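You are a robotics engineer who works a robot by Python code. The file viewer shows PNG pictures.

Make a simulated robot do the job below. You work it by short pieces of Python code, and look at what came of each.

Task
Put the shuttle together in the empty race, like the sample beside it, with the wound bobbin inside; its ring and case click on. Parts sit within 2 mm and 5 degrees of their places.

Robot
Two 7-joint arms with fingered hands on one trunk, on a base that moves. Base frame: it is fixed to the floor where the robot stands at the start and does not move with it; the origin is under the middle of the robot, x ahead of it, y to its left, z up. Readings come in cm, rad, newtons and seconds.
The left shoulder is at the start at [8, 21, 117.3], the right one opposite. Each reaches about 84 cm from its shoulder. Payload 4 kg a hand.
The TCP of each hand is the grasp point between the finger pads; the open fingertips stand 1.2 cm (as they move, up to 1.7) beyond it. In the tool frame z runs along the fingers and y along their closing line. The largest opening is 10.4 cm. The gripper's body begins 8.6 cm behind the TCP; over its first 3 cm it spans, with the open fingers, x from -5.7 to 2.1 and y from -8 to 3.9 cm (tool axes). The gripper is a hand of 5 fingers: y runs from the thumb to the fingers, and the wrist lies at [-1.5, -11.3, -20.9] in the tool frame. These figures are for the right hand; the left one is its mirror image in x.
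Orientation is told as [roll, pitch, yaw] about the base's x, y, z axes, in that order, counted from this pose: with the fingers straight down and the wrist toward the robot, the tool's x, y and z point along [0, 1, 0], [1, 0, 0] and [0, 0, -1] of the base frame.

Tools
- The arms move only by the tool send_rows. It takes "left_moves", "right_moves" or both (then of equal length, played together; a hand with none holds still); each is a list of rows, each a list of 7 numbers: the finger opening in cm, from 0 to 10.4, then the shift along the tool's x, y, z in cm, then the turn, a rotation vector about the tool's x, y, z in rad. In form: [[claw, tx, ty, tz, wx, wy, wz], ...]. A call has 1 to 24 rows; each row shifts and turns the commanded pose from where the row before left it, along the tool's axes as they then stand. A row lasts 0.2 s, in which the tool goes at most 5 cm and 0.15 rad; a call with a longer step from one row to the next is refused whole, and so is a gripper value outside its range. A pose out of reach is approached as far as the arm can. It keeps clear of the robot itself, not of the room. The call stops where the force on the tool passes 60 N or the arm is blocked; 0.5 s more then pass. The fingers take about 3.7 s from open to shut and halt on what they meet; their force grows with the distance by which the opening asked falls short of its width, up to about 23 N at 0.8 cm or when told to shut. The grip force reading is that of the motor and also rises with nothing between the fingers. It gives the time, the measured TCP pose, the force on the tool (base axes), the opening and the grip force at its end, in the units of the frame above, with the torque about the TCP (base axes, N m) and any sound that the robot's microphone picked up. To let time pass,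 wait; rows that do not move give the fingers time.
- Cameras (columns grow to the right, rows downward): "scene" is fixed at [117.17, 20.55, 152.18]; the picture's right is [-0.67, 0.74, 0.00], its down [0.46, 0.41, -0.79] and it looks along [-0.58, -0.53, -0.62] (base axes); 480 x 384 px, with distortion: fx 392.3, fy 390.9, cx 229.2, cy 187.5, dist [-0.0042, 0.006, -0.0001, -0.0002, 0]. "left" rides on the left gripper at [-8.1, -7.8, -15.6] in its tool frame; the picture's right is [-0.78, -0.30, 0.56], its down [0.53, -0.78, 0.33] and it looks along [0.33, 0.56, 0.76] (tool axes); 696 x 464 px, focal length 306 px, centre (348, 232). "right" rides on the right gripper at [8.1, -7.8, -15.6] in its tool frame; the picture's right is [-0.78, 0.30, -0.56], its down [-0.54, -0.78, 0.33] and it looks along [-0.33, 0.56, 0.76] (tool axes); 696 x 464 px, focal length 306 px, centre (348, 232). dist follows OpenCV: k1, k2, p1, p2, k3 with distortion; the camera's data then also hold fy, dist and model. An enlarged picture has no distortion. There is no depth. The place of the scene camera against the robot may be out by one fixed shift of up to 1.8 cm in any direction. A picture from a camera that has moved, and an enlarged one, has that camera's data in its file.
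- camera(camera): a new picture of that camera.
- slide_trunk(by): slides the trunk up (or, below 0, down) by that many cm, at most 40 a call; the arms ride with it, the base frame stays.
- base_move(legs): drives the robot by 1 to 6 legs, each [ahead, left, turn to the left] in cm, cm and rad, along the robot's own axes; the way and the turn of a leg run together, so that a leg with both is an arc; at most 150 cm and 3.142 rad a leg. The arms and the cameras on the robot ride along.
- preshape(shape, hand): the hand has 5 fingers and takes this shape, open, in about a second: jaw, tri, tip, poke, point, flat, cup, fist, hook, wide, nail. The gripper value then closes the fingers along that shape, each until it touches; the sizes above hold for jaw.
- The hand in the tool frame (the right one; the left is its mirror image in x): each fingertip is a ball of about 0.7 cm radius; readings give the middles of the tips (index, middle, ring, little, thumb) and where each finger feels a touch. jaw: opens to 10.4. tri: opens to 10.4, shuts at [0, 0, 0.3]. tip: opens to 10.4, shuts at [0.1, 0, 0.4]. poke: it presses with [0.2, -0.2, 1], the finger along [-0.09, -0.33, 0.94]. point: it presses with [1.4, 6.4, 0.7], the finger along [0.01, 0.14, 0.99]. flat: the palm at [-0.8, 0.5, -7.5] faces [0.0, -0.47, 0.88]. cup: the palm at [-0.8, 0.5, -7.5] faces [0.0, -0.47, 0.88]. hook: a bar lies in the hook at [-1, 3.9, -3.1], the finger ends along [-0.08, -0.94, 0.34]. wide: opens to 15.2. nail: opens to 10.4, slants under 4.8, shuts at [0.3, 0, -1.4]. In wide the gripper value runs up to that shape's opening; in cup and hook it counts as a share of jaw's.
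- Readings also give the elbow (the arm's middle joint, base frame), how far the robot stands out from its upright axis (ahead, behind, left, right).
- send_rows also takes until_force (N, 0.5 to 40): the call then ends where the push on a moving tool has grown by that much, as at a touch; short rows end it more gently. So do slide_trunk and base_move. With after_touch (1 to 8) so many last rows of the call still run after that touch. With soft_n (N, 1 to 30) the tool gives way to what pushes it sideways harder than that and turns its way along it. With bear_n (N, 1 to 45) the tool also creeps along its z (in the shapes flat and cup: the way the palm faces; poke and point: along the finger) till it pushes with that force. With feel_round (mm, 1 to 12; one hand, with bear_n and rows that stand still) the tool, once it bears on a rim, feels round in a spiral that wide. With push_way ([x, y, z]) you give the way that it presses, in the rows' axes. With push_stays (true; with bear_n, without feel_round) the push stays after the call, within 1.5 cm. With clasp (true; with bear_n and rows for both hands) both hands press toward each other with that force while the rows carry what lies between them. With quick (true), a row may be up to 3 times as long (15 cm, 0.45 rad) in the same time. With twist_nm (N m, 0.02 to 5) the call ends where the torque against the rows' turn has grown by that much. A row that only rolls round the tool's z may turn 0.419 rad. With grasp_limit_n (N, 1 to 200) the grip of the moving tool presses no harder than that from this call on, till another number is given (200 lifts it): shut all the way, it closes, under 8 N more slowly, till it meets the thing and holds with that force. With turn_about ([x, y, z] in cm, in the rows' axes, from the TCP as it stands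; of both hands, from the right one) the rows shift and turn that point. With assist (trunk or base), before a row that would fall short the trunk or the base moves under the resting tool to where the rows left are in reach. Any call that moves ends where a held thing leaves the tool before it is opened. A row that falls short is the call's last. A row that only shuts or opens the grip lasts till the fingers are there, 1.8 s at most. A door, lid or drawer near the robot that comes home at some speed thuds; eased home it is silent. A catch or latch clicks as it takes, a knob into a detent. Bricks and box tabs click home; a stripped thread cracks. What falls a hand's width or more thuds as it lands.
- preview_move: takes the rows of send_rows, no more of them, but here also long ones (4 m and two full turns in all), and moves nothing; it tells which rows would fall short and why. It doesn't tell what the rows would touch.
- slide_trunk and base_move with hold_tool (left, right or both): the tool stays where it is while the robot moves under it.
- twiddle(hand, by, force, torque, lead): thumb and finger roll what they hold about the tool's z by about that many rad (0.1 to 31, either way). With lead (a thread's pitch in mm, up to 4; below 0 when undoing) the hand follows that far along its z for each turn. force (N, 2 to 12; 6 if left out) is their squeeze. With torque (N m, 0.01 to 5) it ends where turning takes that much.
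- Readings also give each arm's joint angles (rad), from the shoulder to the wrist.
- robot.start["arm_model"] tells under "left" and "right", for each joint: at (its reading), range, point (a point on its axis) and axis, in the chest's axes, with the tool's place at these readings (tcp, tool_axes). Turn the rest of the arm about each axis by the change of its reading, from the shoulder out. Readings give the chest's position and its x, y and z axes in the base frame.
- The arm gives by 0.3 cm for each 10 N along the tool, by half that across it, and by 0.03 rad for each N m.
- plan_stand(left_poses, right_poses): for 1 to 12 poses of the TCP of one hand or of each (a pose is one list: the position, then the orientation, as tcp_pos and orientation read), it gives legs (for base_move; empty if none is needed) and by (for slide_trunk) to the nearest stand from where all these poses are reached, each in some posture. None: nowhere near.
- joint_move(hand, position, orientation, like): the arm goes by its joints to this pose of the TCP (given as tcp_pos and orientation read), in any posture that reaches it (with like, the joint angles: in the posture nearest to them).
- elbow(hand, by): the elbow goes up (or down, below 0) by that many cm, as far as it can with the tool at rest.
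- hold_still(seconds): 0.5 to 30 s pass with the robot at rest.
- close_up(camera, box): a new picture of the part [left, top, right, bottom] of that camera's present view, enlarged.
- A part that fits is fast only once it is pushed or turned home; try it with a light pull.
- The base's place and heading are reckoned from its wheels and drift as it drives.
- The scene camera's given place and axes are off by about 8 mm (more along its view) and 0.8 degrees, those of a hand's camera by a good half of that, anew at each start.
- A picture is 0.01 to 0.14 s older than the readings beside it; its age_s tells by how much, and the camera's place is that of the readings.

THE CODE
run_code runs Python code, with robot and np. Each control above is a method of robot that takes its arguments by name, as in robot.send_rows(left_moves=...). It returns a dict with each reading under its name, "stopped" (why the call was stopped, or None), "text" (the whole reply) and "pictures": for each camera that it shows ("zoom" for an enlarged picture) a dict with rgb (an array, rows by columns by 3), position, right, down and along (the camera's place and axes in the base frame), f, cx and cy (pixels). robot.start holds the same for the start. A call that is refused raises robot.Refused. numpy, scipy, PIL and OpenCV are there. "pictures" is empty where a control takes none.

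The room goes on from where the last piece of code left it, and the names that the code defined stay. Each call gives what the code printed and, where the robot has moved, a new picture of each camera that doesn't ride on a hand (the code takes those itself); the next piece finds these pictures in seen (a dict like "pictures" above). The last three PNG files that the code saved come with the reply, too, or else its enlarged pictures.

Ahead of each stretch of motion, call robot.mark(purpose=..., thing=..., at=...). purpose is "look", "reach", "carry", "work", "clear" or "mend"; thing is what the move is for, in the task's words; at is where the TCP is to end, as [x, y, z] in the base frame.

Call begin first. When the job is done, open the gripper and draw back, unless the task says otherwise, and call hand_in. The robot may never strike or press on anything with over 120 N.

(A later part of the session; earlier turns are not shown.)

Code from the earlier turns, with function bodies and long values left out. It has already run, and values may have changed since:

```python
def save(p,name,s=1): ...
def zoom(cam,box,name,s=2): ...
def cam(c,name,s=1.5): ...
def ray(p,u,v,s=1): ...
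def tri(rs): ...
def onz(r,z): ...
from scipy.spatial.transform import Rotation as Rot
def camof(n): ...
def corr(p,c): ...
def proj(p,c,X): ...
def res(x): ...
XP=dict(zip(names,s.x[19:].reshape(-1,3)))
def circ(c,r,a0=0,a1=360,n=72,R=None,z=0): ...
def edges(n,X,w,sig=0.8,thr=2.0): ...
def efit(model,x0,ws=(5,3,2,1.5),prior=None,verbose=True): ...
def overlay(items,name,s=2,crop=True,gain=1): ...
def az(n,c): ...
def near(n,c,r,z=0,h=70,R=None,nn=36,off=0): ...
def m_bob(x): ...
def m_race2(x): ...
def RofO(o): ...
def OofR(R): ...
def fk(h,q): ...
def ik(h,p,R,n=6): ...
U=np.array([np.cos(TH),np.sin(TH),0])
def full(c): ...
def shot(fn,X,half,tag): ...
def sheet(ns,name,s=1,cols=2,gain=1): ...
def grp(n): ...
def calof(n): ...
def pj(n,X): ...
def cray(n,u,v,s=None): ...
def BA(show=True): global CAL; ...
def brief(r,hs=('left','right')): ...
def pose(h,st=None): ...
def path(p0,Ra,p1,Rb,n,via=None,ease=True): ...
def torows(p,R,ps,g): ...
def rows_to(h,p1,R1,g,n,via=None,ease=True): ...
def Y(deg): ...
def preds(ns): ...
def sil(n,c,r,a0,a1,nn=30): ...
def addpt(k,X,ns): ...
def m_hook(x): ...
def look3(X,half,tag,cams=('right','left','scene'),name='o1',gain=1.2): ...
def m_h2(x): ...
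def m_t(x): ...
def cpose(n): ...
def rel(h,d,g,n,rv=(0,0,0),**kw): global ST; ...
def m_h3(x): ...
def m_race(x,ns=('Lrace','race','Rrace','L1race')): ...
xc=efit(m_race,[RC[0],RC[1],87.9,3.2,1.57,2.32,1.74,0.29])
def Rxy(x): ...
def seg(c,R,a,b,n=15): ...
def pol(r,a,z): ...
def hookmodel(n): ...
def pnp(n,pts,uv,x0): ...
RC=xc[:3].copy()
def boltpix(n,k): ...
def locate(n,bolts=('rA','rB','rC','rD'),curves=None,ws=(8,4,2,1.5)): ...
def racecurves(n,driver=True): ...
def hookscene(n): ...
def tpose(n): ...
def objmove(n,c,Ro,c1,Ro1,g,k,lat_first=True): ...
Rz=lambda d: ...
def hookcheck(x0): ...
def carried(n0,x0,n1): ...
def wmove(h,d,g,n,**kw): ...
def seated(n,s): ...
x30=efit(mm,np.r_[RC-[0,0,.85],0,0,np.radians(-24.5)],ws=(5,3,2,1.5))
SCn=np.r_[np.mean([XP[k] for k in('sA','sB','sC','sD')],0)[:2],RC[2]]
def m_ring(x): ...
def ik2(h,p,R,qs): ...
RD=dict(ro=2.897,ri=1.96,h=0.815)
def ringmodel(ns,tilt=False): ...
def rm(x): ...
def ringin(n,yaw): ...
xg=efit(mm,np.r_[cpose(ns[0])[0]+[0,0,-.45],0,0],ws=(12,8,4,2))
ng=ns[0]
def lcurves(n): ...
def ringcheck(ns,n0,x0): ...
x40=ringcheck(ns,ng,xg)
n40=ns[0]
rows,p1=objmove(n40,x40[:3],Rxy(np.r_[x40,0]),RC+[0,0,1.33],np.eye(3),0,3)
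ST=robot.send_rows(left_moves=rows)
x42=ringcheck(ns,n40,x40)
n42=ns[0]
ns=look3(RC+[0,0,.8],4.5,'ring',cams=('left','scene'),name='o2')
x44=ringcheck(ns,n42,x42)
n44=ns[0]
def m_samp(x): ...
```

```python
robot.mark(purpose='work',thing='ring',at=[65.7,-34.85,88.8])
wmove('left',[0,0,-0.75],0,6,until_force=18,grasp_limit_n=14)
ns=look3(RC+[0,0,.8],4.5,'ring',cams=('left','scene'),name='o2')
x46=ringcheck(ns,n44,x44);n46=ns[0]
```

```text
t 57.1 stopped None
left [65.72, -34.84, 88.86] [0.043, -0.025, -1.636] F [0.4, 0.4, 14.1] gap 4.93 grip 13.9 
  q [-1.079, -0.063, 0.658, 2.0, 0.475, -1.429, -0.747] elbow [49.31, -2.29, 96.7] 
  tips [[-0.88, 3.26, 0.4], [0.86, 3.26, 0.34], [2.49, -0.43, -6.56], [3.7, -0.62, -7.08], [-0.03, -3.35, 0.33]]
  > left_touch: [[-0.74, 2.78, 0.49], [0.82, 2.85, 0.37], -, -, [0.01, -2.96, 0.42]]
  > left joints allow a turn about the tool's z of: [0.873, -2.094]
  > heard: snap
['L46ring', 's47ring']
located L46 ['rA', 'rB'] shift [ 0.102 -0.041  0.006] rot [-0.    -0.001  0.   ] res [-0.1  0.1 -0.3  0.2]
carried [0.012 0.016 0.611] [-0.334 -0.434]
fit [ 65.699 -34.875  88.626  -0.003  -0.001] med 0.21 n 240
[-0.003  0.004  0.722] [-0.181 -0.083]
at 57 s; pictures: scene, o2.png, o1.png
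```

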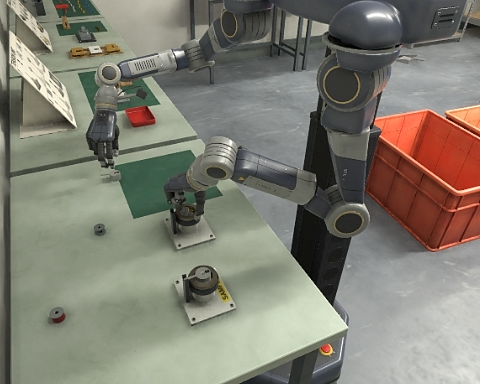

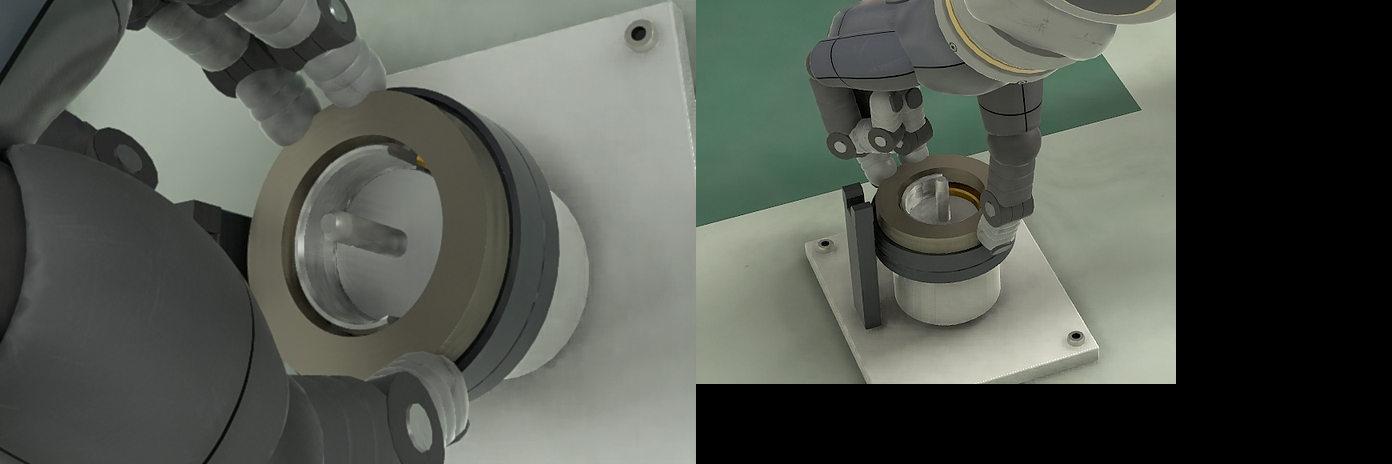

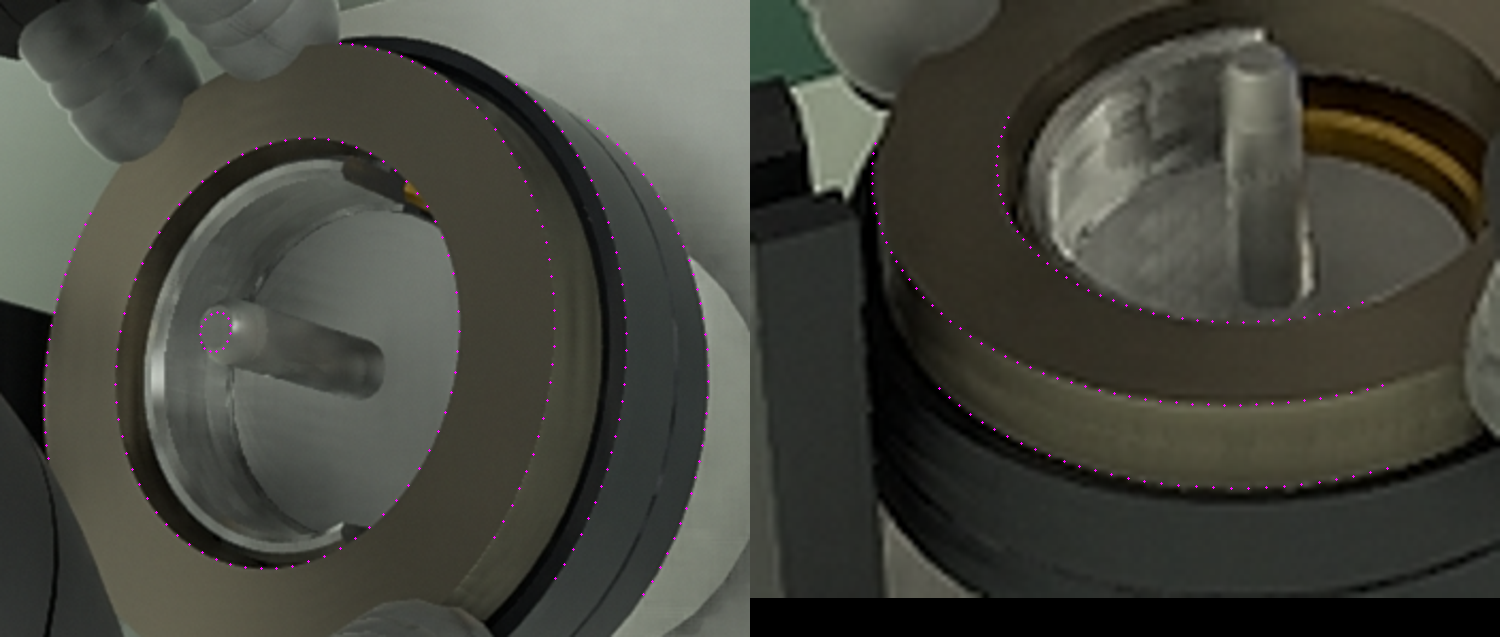

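```python
R=pose('left')[1];up=R.T@np.array([0,0,1.])
ST=robot.send_rows(left_moves=[[0,*map(float,up*d),0,0,0] for d in(0.3,0.3,0.16,0,0)]);brief(ST,['left'])
ns=look3(RC+[0,0,.8],4.5,'ring',cams=('left','scene'),name='o2')
x48=ringcheck(ns,n46,x46);n48=ns[0]
```

```text
t 58.2 stopped None
left [65.63, -34.8, 88.89] [0.041, -0.016, -1.637] F [1.3, -1.5, -1.1] gap 4.92 grip 14.3 
  q [-1.077, -0.059, 0.654, 2.007, 0.469, -1.443, -0.742] elbow [49.21, -2.87, 96.52] 
  tips [[-0.77, 3.23, 0.44], [0.86, 3.26, 0.34], [2.49, -0.43, -6.56], [3.7, -0.62, -7.08], [-0.03, -3.35, 0.33]]
  > left_mean force: [1.35, -2.26, -0.16]
  > left_touch: [[-0.66, 2.68, 0.41], [0.87, 2.91, 0.32], -, -, [-0.01, -2.81, 0.27]]
  > right_mean force: [-0.05, 0.02, -0.53]
  > left joints allow a turn about the tool's z of: [0.873, -2.094]
['L48ring', 's49ring']
located L48 ['rA', 'rB'] shift [-0.065 -0.048  0.007] rot [0. 0. 0.] res [0.1 0.  0.  0.2]
carried [-0.041  0.048  0.846] [0.101 0.022]
fit [ 65.7   -34.871  88.63   -0.005  -0.004] med 0.22 n 241
[-0.002  0.008  0.726] [-0.3   -0.204]
at 58 s; pictures: scene, o2.png, o1.png
```

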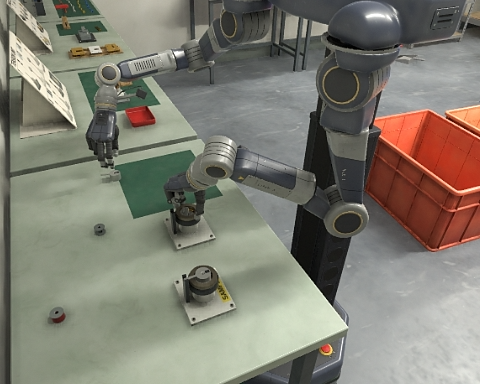

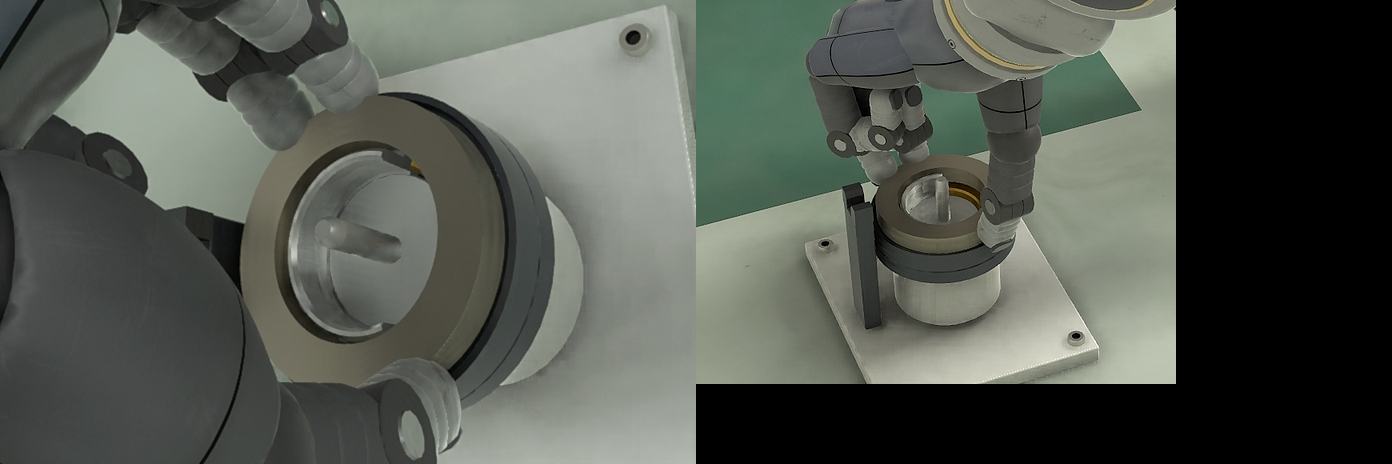

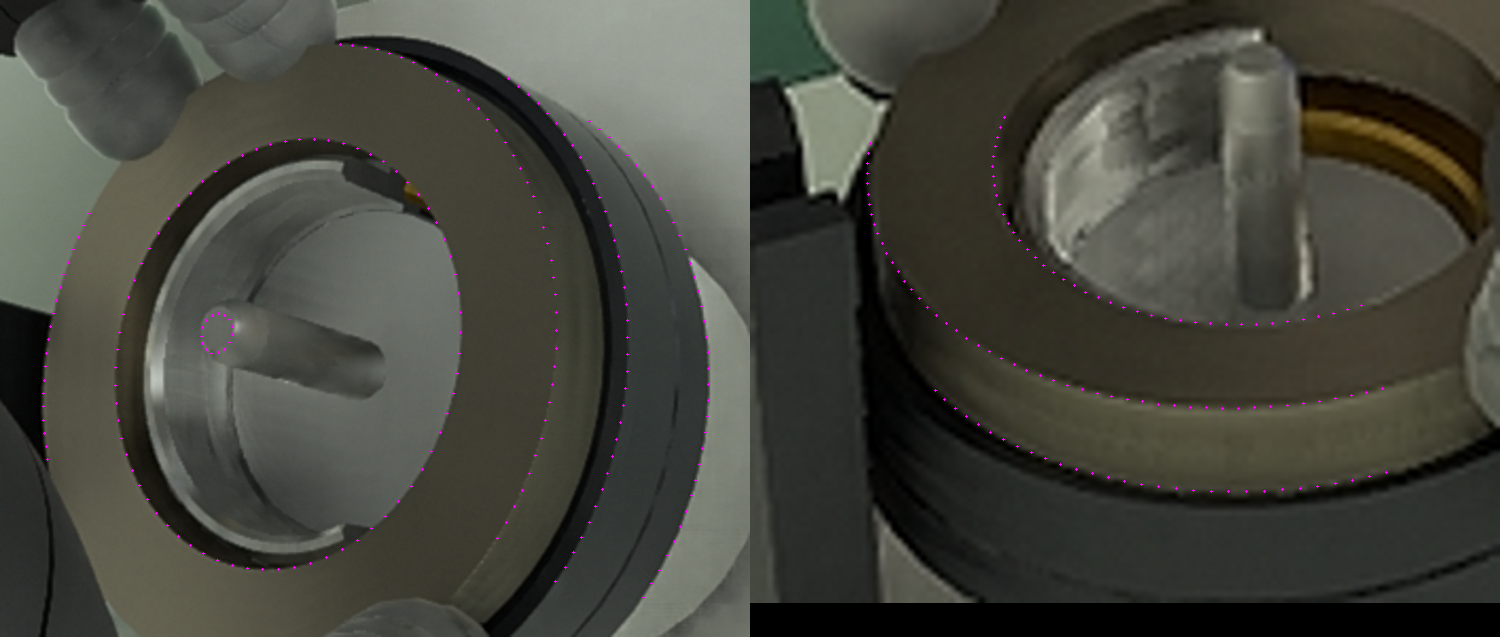

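```python
ST=robot.send_rows(left_moves=[[0,*map(float,up*d),0,0,0] for d in(0.1,0.1,0,0)]);brief(ST,['left'])
ns=look3(RC+[0,0,.8],4.5,'ring',cams=('left','scene'),name='o2')
x50=ringcheck(ns,n48,x48)
p,R=tpose(ns[0])
pb=np.array([101.6,-35.5,88.5])
ps=path(p,R,pb,Y(-55),18,[p+[0,0,11],p+[0,0,11],pb+[0,0,9]]);print(np.array([a for a,_ in ps]))
rows=torows(p,R,ps,[6.8]*4+[4.2]*14);print(robot.preview_move(left_moves=rows)['text'])
```

```text
t 59.1 stopped None
left [65.69, -34.79, 88.95] [0.041, -0.014, -1.637] F [0.0, -1.9, -3.4] gap 4.89 grip 14.3 
  q [-1.075, -0.054, 0.658, 2.005, 0.468, -1.452, -0.745] elbow [49.15, -2.77, 96.44] 
  tips [[-0.92, 3.17, 0.42], [0.85, 3.36, 0.4], [2.49, -0.43, -6.56], [3.7, -0.62, -7.08], [-0.03, -3.35, 0.33]]
  > left_mean force: [-1.03, -2.19, -3.26]
  > left_touch: [[-0.65, 2.86, 0.38], [0.73, 2.96, 0.55], -, -, [0.0, -2.82, 0.32]]
  > right_mean force: [-0.17, -0.18, -0.27]
  > left joints allow a turn about the tool's z of: [0.873, -2.094]
['L50ring', 's51ring']
located L50 ['rA', 'rB'] shift [-0.009 -0.071  0.025] rot [-0.    -0.     0.001] res [-0.1  0.3 -0.4  0.3]
carried [0.049 0.011 0.779] [-0.2   -0.005]
fit [ 65.699 -34.864  88.631  -0.002  -0.   ] med 0.03 n 242
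[-0.003  0.015  0.727] [-0.132 -0.015]
[[ 65.664 -34.82   90.02 ]
 [ 65.689 -34.821  91.34 ]
 [ 65.802 -34.823  92.818]
 [ 66.124 -34.829  94.309]
 [ 66.834 -34.842  95.673]
 [ 68.134 -34.867  96.79 ]
 [ 70.206 -34.906  97.573]
 [ 73.14  -34.962  97.968]
 [ 76.892 -35.033  97.959]
 [ 81.258 -35.115  97.561]
 [ 85.897 -35.203  96.814]
 [ 90.395 -35.288  95.778]
 [ 94.355 -35.363  94.531]
 [ 97.484 -35.422  93.164]
 [ 99.654 -35.463  91.778]
 [100.919 -35.487  90.475]
 [101.476 -35.498  89.355]
 [101.6   -35.5    88.5  ]]
every row is in reach
left fingertips at the last pose, as now bent (base frame): [[102.7, -38.6, 88.4], [104.2, -37.7, 88.5], [103.3, -33.7, 95.4], [104.2, -32.8, 95.9], [99.6, -32.8, 88.5]]
at 59 s; pictures: scene, o2.png, o1.png
```

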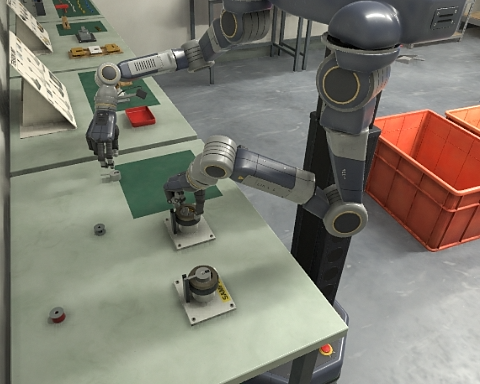

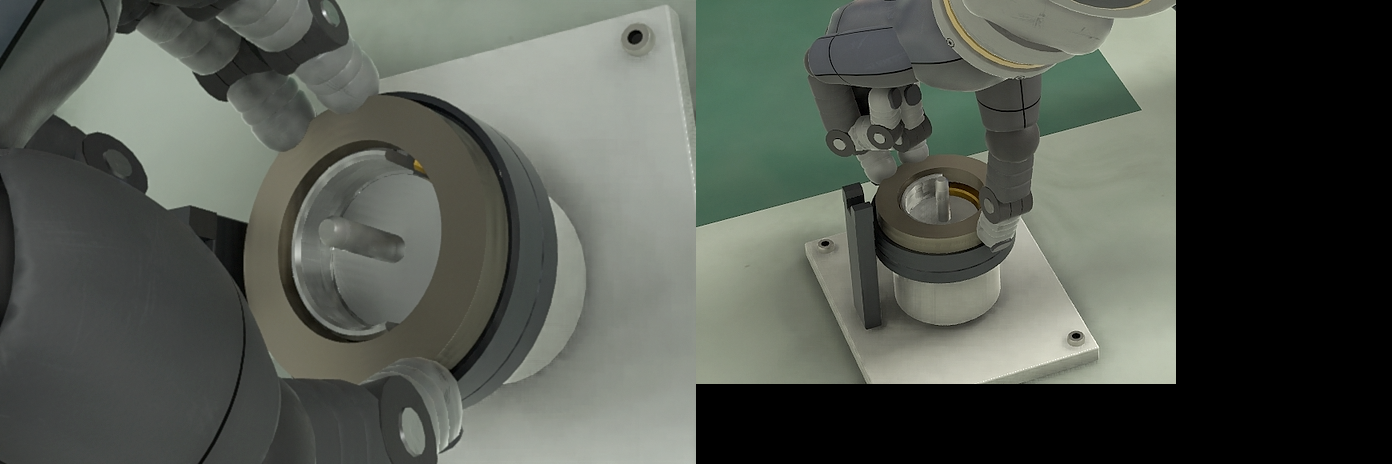

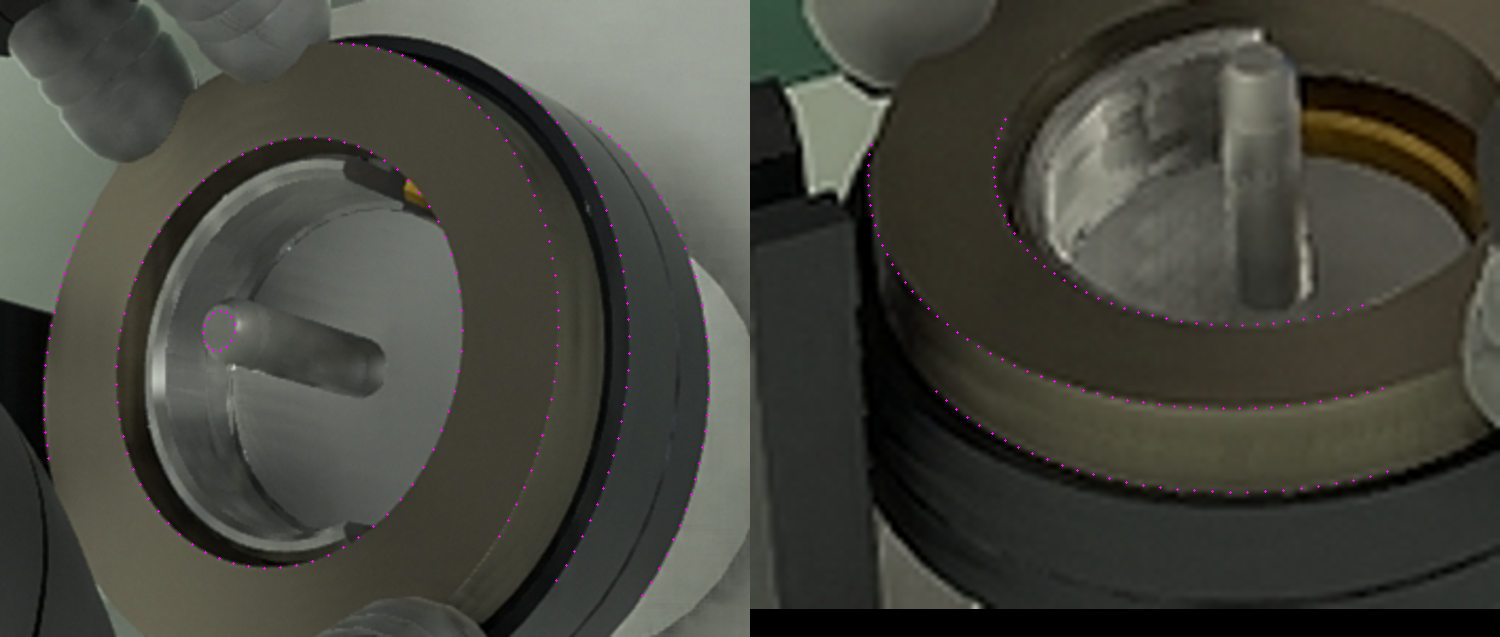

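```python
print([onz(cray('L1',u,v),82.1)@U for u,v in[(597,50),(345,215)]],XP['bob']@U)
robot.mark(purpose='clear',thing='ring',at=(p+[0,0,3]).tolist())
ST=robot.send_rows(left_moves=[[6.8,0,0,0,0,0,0]]);brief(ST,['left'])
if ST['left_finger_gap']>6:
    robot.mark(purpose='reach',thing='wound bobbin',at=[101.6,-35.5,83.8])
    ST=robot.send_rows(left_moves=rows);brief(ST,['left'])
    ns=look3(XP['bob']+[0,0,1.5],4.5,'bob',cams=('left','scene'),name='o2')
```

```text
[np.float64(115.14262493535624), np.float64(117.19082407906308)] 107.23810900984132
t 60.6 stopped None
left [65.76, -34.84, 89.11] [0.041, -0.016, -1.637] F [-0.4, 0.8, 0.1] gap 6.99 grip 0.0 
  q [-1.073, -0.051, 0.658, 2.007, 0.468, -1.456, -0.745] elbow [49.39, -2.99, 96.66] 
  tips [[-0.92, 4.15, 0.43], [0.9, 4.12, 0.42], [2.57, -0.76, -5.78], [3.72, -0.8, -6.32], [-0.09, -4.2, 0.37]]
  > left_mean force: [-0.53, -0.47, -1.02]
  > right_mean force: [-0.16, 0.16, 0.13]
  > left joints allow a turn about the tool's z of: [0.873, -2.094]
t 64.6 stopped None
left [101.63, -35.55, 88.91] [0.001, -0.004, -0.961] F [0.1, 0.1, 0.3] gap 4.15 grip 0.0 
  q [-0.304, 0.885, 0.735, 0.909, -0.054, -1.192, -0.887] elbow [66.5, -21.54, 106.04] 
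  tips [[-0.92, 2.8, 0.45], [0.92, 2.82, 0.37], [2.51, -0.61, -5.57], [3.6, -0.83, -6.23], [0.0, -2.92, 0.37]]
  > left joints allow a turn about the tool's z of: [0.698, -1.92]
['L52bob', 's53bob']
at 65 s; pictures: scene, o2.png
```

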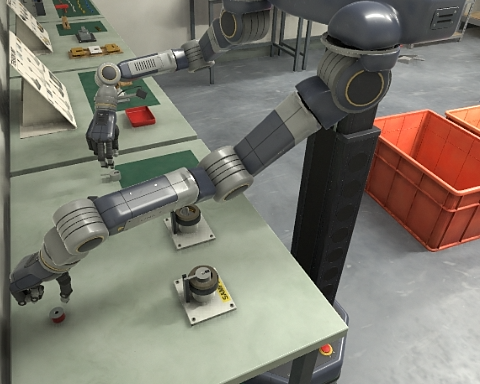

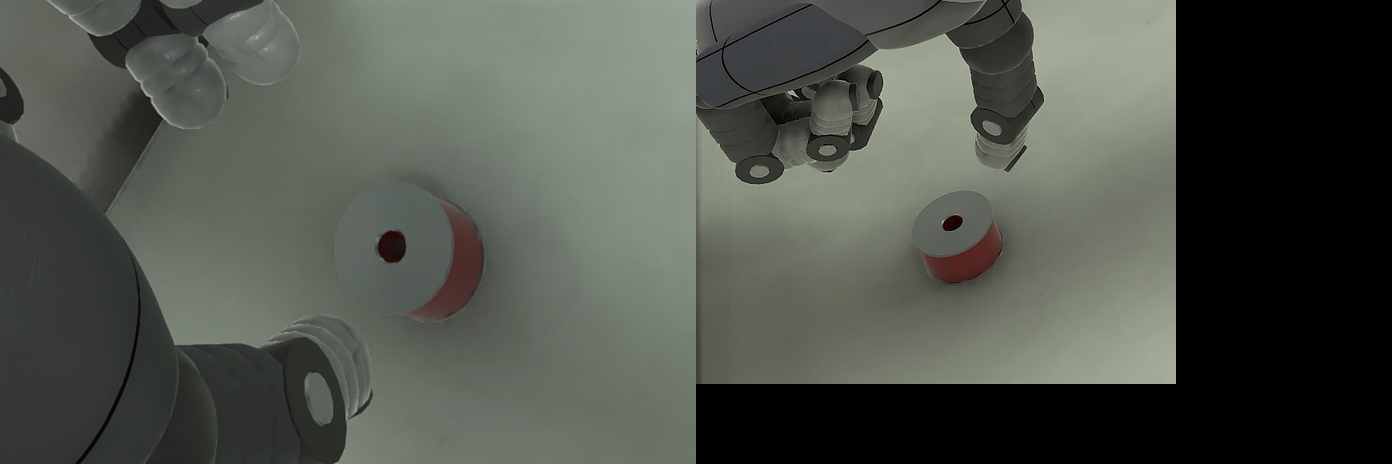

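```python
BD=dict(r=1.359,h=1.76,f=0.096)
def bobm(ns):
    def m(x):
        o=[]
        for n in ns: o+=[near(n,x[:3],BD['r'],-BD['f'],70),near(n,x[:3],BD['r'],0,70,off=180)]
        return o
    return m
b0=onz(cray(ns[0],391,246),83.87)
x=efit(bobm(ns[:1]),b0,ws=(6,4,2),prior=lambda x:np.array([(x[2]-83.87)*30]));p,R=cpose(ns[0]);print(R.T@(x-p))
Rg=Y(-55)@Rot.from_rotvec([-0.015,0,0]).as_matrix();pg=x-Rg@[0,0.05,-0.02]
rows=torows(p,R,path(p,R,pg,Rg,6,[pg+[0,0,2.5]]),4.2)
ST=robot.send_rows(left_moves=rows);brief(ST,['left'])
ns=look3(XP['bob'],3.5,'bob',cams=('left','scene'),name='o2')
x=efit(bobm(ns[:1]),x,ws=(14,10,6,4,2),prior=lambda x:np.array([(x[2]-83.87)*10]));p,R=cpose(ns[0]);print(R.T@(x-p));overlay(bobm(ns[:1])(x),'o1')
```

```text
fit [101.574 -35.526  83.745] med 0.05 n 67
[-0.033 -0.117  4.989]
t 66.3 stopped None
left [101.48, -35.44, 83.79] [-0.001, -0.012, -0.961] F [0.7, -0.1, 0.2] gap 4.15 grip 0.1 
  q [-0.291, 0.84, 0.775, 0.808, -0.026, -1.056, -0.951] elbow [66.17, -20.72, 105.09] 
  tips [[-0.92, 2.8, 0.45], [0.92, 2.82, 0.37], [2.51, -0.61, -5.57], [3.6, -0.83, -6.23], [0.0, -2.92, 0.37]]
  > left joints allow a turn about the tool's z of: [0.698, -1.745]
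['L54bob', 's55bob']
fit [101.611 -35.56   83.836] med 0.22 n 70
[ 0.067  0.179 -0.077]
at 66 s; pictures: scene, o2.png, o1.png
```

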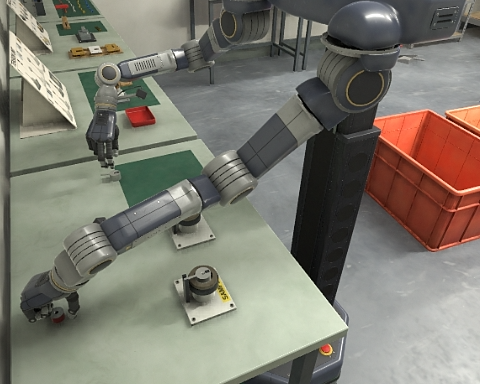

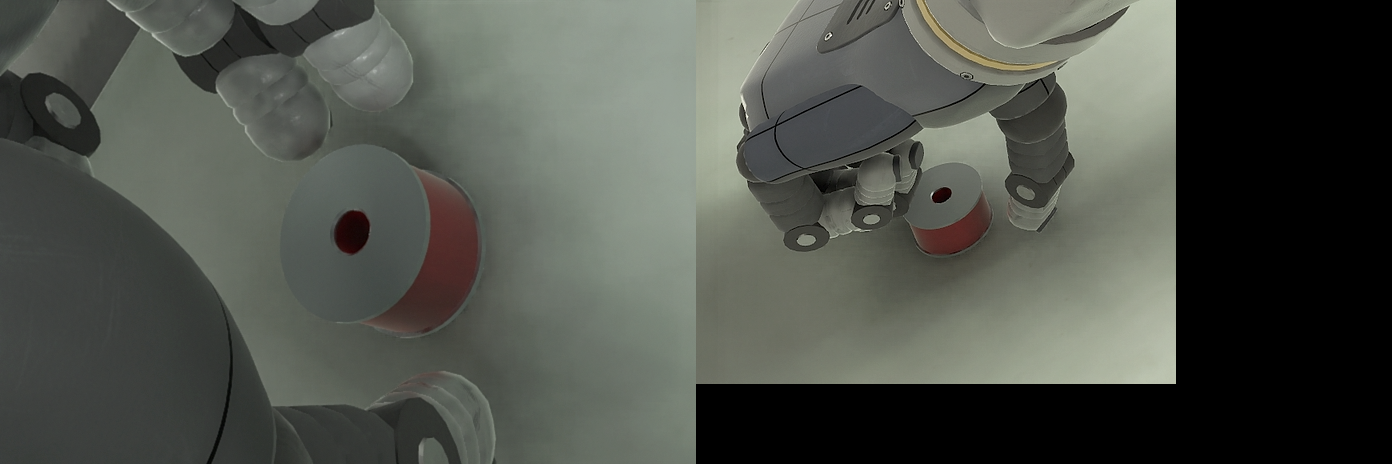

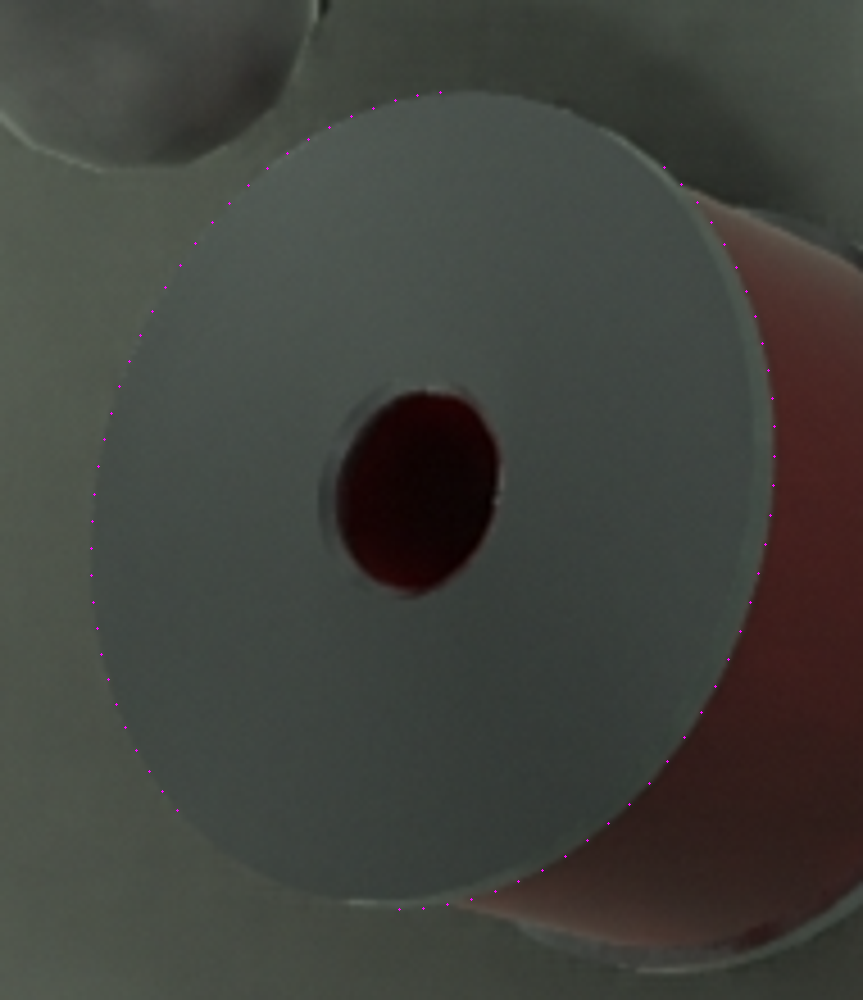

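```python
ST=robot.send_rows(left_moves=[[0,0,0,0,0,0,0]]*2,grasp_limit_n=8);brief(ST,['left'])
if ST['left_grasp_force']>4 and ST['left_finger_gap']>1.5:
    robot.mark(purpose='carry',thing='wound bobbin',at=[65.7,-34.85,89.9])
    R=pose('left')[1];up=R.T@np.array([0,0,1.])
    ST=robot.send_rows(left_moves=[[0,*map(float,up*d),0,0,0] for d in(0.4,0.8,0.8,0.8)]);brief(ST,['left'])
ns=look3(pose('left')[0]-[0,0,.6],3,'bob',cams=('left','scene'),name='o2')
```

```text
t 68.2 stopped None
left [101.47, -35.45, 83.81] [0.0, -0.012, -0.96] F [0.1, 0.4, 0.3] gap 1.82 grip 7.7 
  q [-0.291, 0.84, 0.775, 0.808, -0.026, -1.058, -0.951] elbow [66.17, -20.72, 105.09] 
  tips [[-0.84, 1.33, 0.32], [0.88, 1.6, 0.45], [2.51, -0.77, -6.08], [3.59, -0.66, -6.75], [0.0, -1.75, 0.22]]
  > left_mean force: [0.02, 0.1, -0.11]
  > left_touch: [[-0.4, 1.1, 0.32], [0.72, 1.13, 0.25], -, -, [0.1, -1.23, 0.2]]
  > right_mean force: [0.18, 0.22, -0.08]
  > left joints allow a turn about the tool's z of: [0.698, -1.745]
t 69.4 stopped None
left [101.61, -35.33, 86.64] [0.0, -0.015, -0.963] F [0.7, -0.3, 0.4] gap 1.82 grip 7.7 
  q [-0.304, 0.855, 0.761, 0.881, -0.037, -1.134, -0.922] elbow [66.08, -21.06, 105.73] 
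  tips [[-0.84, 1.33, 0.32], [0.88, 1.6, 0.45], [2.49, -0.49, -6.55], [3.78, -0.5, -7.14], [0.0, -1.75, 0.22]]
  > left_touch: [[-0.51, 1.07, 0.32], [0.68, 1.15, 0.31], -, -, [0.16, -1.29, 0.22]]
  > left joints allow a turn about the tool's z of: [0.698, -1.92]
['L56bob', 's57bob']
at 69 s; pictures: scene, o2.png
```

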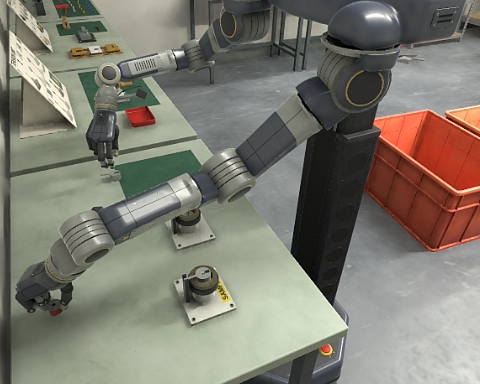

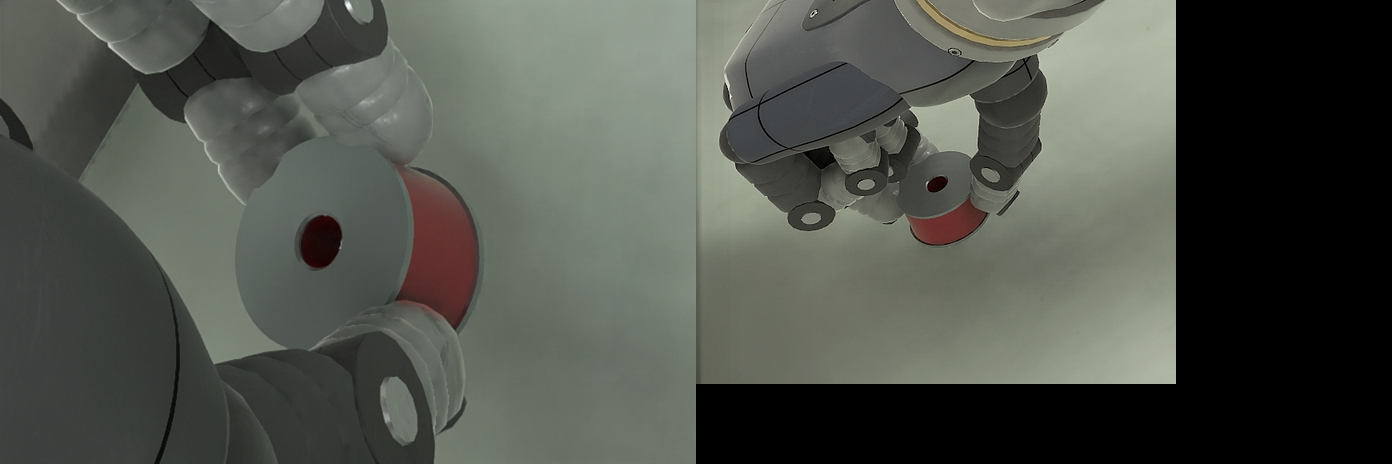

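```python
def bob5(n,h=None):
    def m(x):
        c=x[:3];R=Rxy(np.r_[x[:5],0]);yaw=np.degrees(OofR(cpose(n)[1])[2]);hh=x[5] if len(x)>5 else BD['h']
        return [(n,circ(c,BD['r'],yaw+55,yaw+130,30,R)),(n,circ(c,BD['r'],yaw-40,yaw+10,20,R)),(n,circ(c,BD['r'],yaw-135,yaw-65,30,R,-BD['f'])),(n,circ(c,BD['r'],yaw-145,yaw-55,40,R,-hh))]
    return m
xa=efit(bob5('L54bob'),[101.611,-35.56,83.836,0,0,1.76],ws=(4,3,2),prior=lambda x:x[3:5]*2000)
xa=efit(bob5('L54bob'),[101.611,-35.56,83.836,0,0],ws=(4,3,2))
nb=ns[0];pc,Rc=cpose(nb)
o,d=cray(nb,319,241);c0=o+d*((-0.1-(Rc.T@(o-pc))[2])/(Rc.T@d)[2])
xg=efit(bob5(nb),np.r_[c0,0,0],ws=(10,8,5,3,2));overlay(bob5(nb)(xg)+bob5('L54bob')(xa),'o1');print(Rc.T@(xg[:3]-pc),np.degrees(xg[3:]))
```

```text
fit [101.62  -35.558  83.822   0.     -0.      1.64 ] med 0.02 n 121
fit [101.761 -35.587  83.639  -0.003  -0.032] med 0.23 n 119
fit [101.752 -35.169  86.463   0.004  -0.004] med 0.25 n 115
[0.291 0.064 0.069] [ 0.206 -0.257]
at 69 s; pictures: o1.png
```

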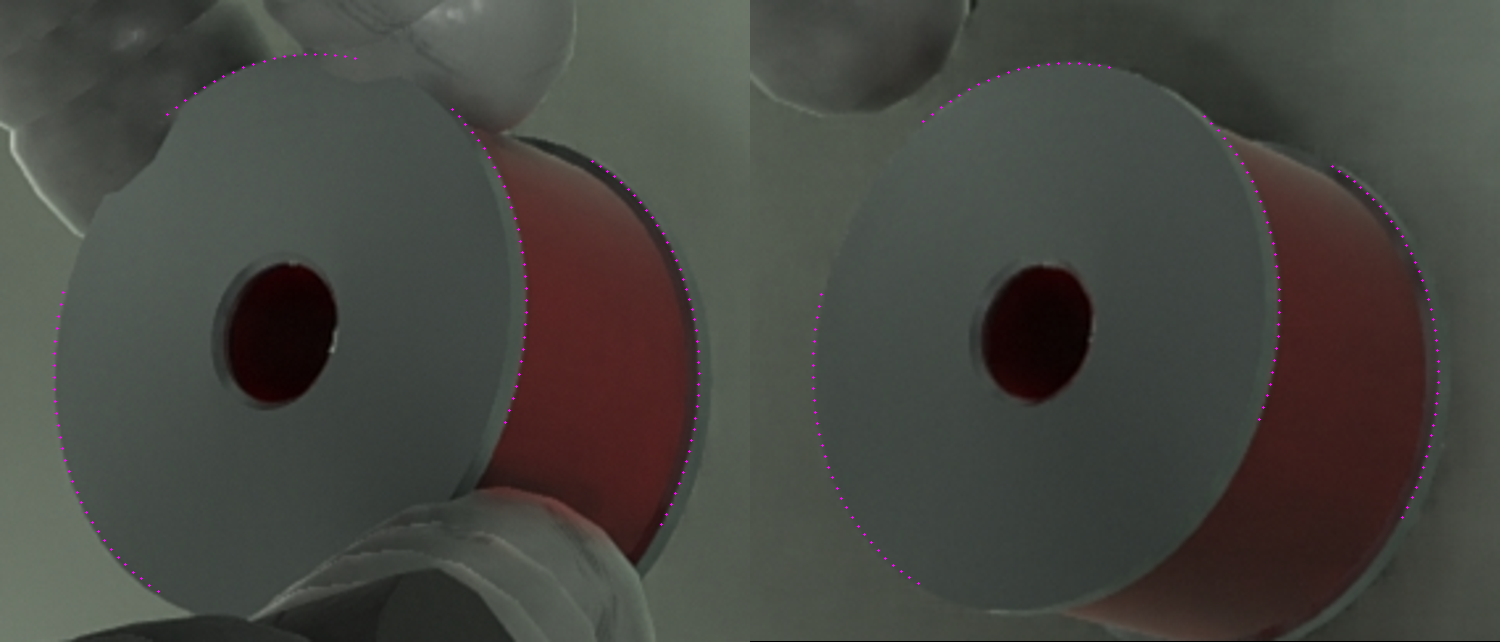

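```python
BD['h']=1.64
xg=efit(bob5(nb),np.r_[xg[:3]+[-.14,.03,.18],0.004,0.028],ws=(3,2));print(Rc.T@(xg[:3]-pc),np.degrees(xg[3:]))
PT=x30[:3]+Rxy(x30)@[0,0,2.49];print(PT-RC)
t_o=Rc.T@(xg[:3]-pc);R_o=Rc.T@Rxy(np.r_[xg,0])
Rt=Rz(-35)@R_o.T;pt=PT+[0,0,2.45]-Rt@t_o;print(pt,OofR(Rt))
p=(pc+pose('left')[0])/2
ps=path(p,Rc,pt,Rt,17,[p+[-3,0,10],pt+[0,0,7]]);print(np.array([a for a,_ in ps])[-7:])
rows=torows(p,Rc,ps,0);pv=robot.preview_move(left_moves=rows);print(pv['text'])
if pv['text'].startswith('every'):
    ST=robot.send_rows(left_moves=rows);brief(ST,['left'])
    ns=look3(RC+[0,0,1.5],4.2,'bob',cams=('left','scene'),name='o2')
```

```text
fit [101.589 -35.141  86.676   0.011   0.027] med 0.23 n 115
[ 0.174 -0.05  -0.146] [0.648 1.565]
[-0.016  0.075  1.689]
[ 65.515 -34.859  91.895] [ 0.017 -0.038 -1.573]
[[ 72.886 -34.958  95.742]
 [ 70.064 -34.92   95.285]
 [ 67.99  -34.892  94.633]
 [ 66.639 -34.874  93.876]
 [ 65.894 -34.864  93.11 ]
 [ 65.581 -34.86   92.425]
 [ 65.515 -34.859  91.895]]
every row is in reach
left fingertips at the last pose, as now bent (base frame): [[64.5, -36.3, 91.5], [66.3, -36.6, 91.5], [67.8, -34.2, 98.4], [69.0, -34.2, 99.0], [65.4, -33.2, 91.5]]
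t 73.1 stopped None
left [65.38, -34.84, 91.74] [0.018, -0.041, -1.564] F [-0.3, -0.6, -1.0] gap 1.83 grip 7.7 
  q [-1.103, -0.026, 0.693, 2.08, 0.447, -1.51, -0.644] elbow [48.98, -3.52, 96.3] 
  tips [[-0.84, 1.33, 0.32], [0.82, 1.59, 0.3], [2.53, -0.36, -6.46], [3.78, -0.5, -7.14], [-0.12, -1.79, 0.38]]
  > left_touch: [[-0.51, 0.97, 0.31], [0.66, 1.05, 0.27], -, -, [0.12, -1.27, 0.27]]
  > left joints allow a turn about the tool's z of: [0.698, -1.92]
['L58bob', 's59bob']
at 73 s; pictures: scene, o2.png
```

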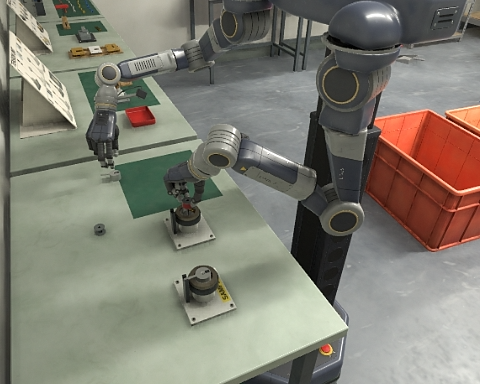

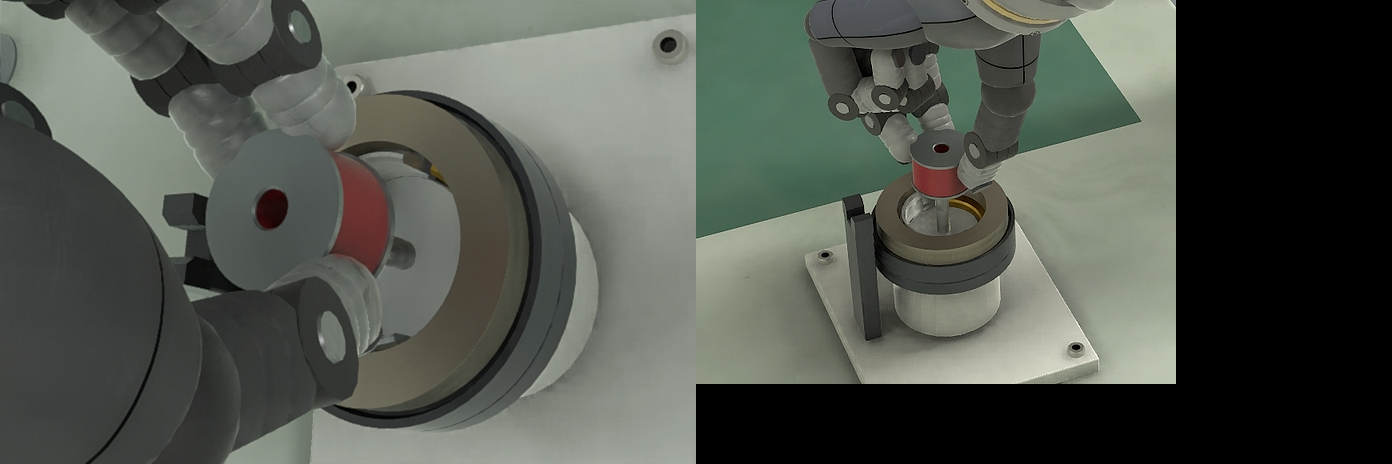

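```python
PT=efit(lambda x:[(n,circ(x,.175,n=30)) for n in('L50ring','s51ring','L48ring','s49ring')],PT,ws=(3,2,1.5));print('post',PT-RC)
PB=efit(lambda x:[near(n,np.r_[x,RC[2]-0.6],.28,0,70) for n in('L50ring','s51ring','L48ring','s49ring')],PT[:2],ws=(3,2,1.5));print('post foot',PB-RC[:2])
def bobcheck(ns,n0,x0,bottom=True):
    locate(ns[0],bolts=('rA','rB'),curves=lcurves(ns[0]))
    x1=carried(n0,np.r_[x0,0],ns[0])[:5];print('carried',x1[:3]-PT,np.degrees(x1[3:]))
    h=shot(grp(ns[0]),x1[:3]-[0,0,.7],2.4,'h')
    def mm(x):
        R=Rxy(np.r_[x,0]);c=x[:3];s=ns[1]
        return bob5(h)(x)+[(s,circ(c,BD['r'],-20,75,30,R,-BD['f'])),(s,circ(c,BD['r'],200,290,30,R)),(s,circ(c,0.32,0,360,20,R,-0.03))]+([(s,circ(c,BD['r'],-20,85,30,R,-BD['h']))] if bottom else [])
    x=efit(mm,x1,ws=(5,3,2,1.5));overlay(mm(x),'o1');b=x[:3]+Rxy(np.r_[x,0])@[0,0,-1.74]
    print('top',x[:3]-PT,'bottom',b-PT,np.degrees(x[3:]));return x,b
x58,b58=bobcheck(ns,nb,xg);n58=ns[0]
```

```text
fit [ 65.68  -34.851  89.576] med 0.34 n 108
post [-0.022  0.028  1.672]
fit [ 65.673 -34.851] med 0.04 n 138
post foot [-0.03   0.028]
located L58 ['rA', 'rB'] shift [-0.122  0.001  0.005] rot [-0.     0.001  0.   ] res [ 0.3  0.2 -0.1  0.3]
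carried [-0.112  0.029  2.322] [-0.155 -0.06 ]
fit [ 65.564 -34.787  91.892  -0.021  -0.016] med 0.25 n 216
top [-0.116  0.064  2.315] bottom [-0.089  0.028  0.576] [-1.184 -0.913]
at 73 s; pictures: o1.png
```

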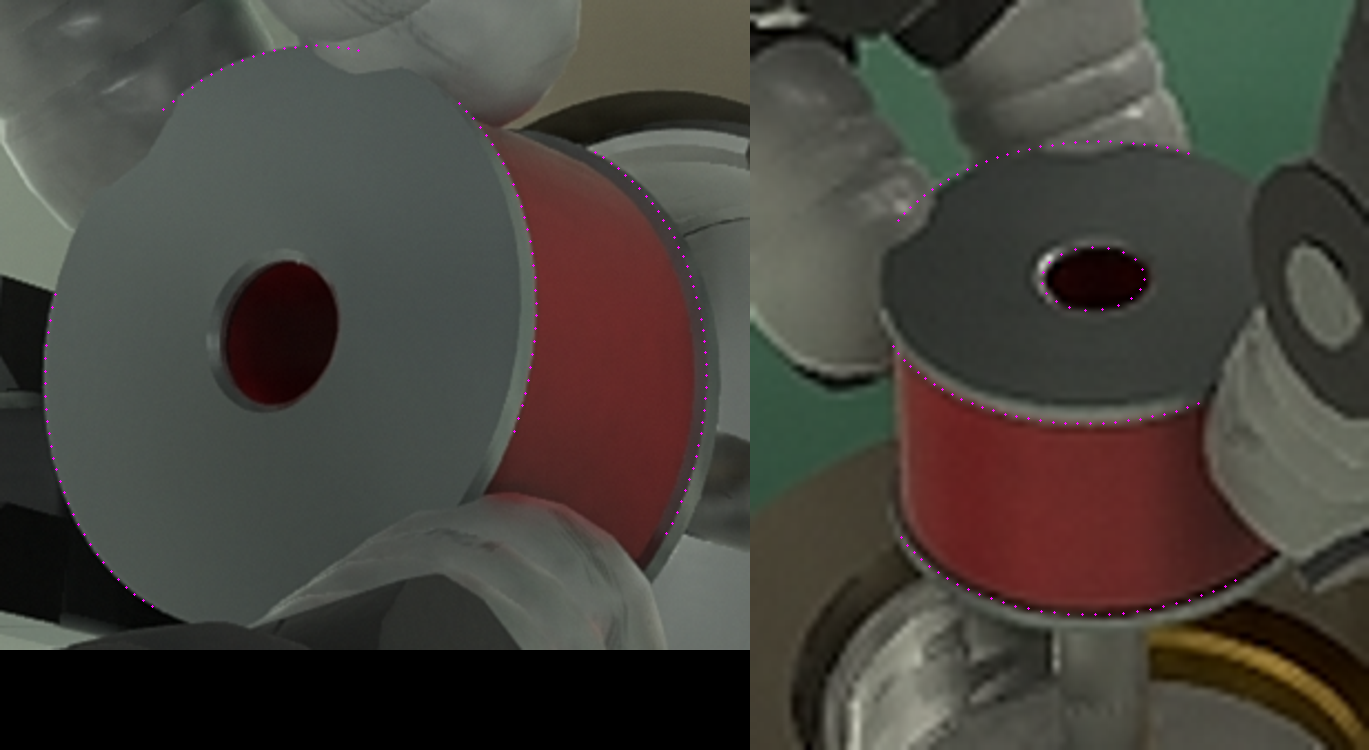

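```python
p,R=tpose(n58);D=Rxy(np.r_[x58,0]).T;p1=PT+[0,0,0.1]+D@(p-b58);R1=D@R
ps=path(p,R,p1,R1,2,ease=False)+path(p1,R1,p1-[0,0,1.5],R1,6,ease=False)
ST=robot.send_rows(left_moves=torows(p,R,ps,0),until_force=3.5);brief(ST,['left'])
ns=look3(RC+[0,0,1.0],4.2,'bob',cams=('left','scene'),name='o2')
x60,b60=bobcheck(ns,n58,x58,False);n60=ns[0]
```

```text
t 75.2 stopped None
left [65.42, -34.85, 89.88] [0.0, -0.019, -1.567] F [0.5, 0.6, 0.6] gap 1.83 grip 8.3 
  q [-1.101, -0.042, 0.684, 2.026, 0.454, -1.47, -0.656] elbow [48.88, -2.92, 96.24] 
  tips [[-0.84, 1.33, 0.32], [0.82, 1.59, 0.3], [2.53, -0.36, -6.46], [3.78, -0.5, -7.14], [0.03, -1.76, 0.33]]
  > left_touch: [[-0.48, 0.94, 0.3], [0.69, 1.1, 0.24], -, -, [0.11, -1.35, 0.17]]
  > left joints allow a turn about the tool's z of: [0.698, -4.363]
['L60bob', 's61bob']
located L60 ['rA', 'rB'] shift [0.007 0.053 0.109] rot [-0. -0.  0.] res [-0.1  0.3 -0.2  0. ]
carried [-0.02  -0.031  0.425] [0.002 0.081]
fit [ 65.645 -34.883  90.029   0.007  -0.012] med 0.23 n 197
top [-0.036 -0.033  0.452] bottom [-0.015 -0.02  -1.288] [ 0.398 -0.675]
at 75 s; pictures: scene, o2.png, o1.png
```

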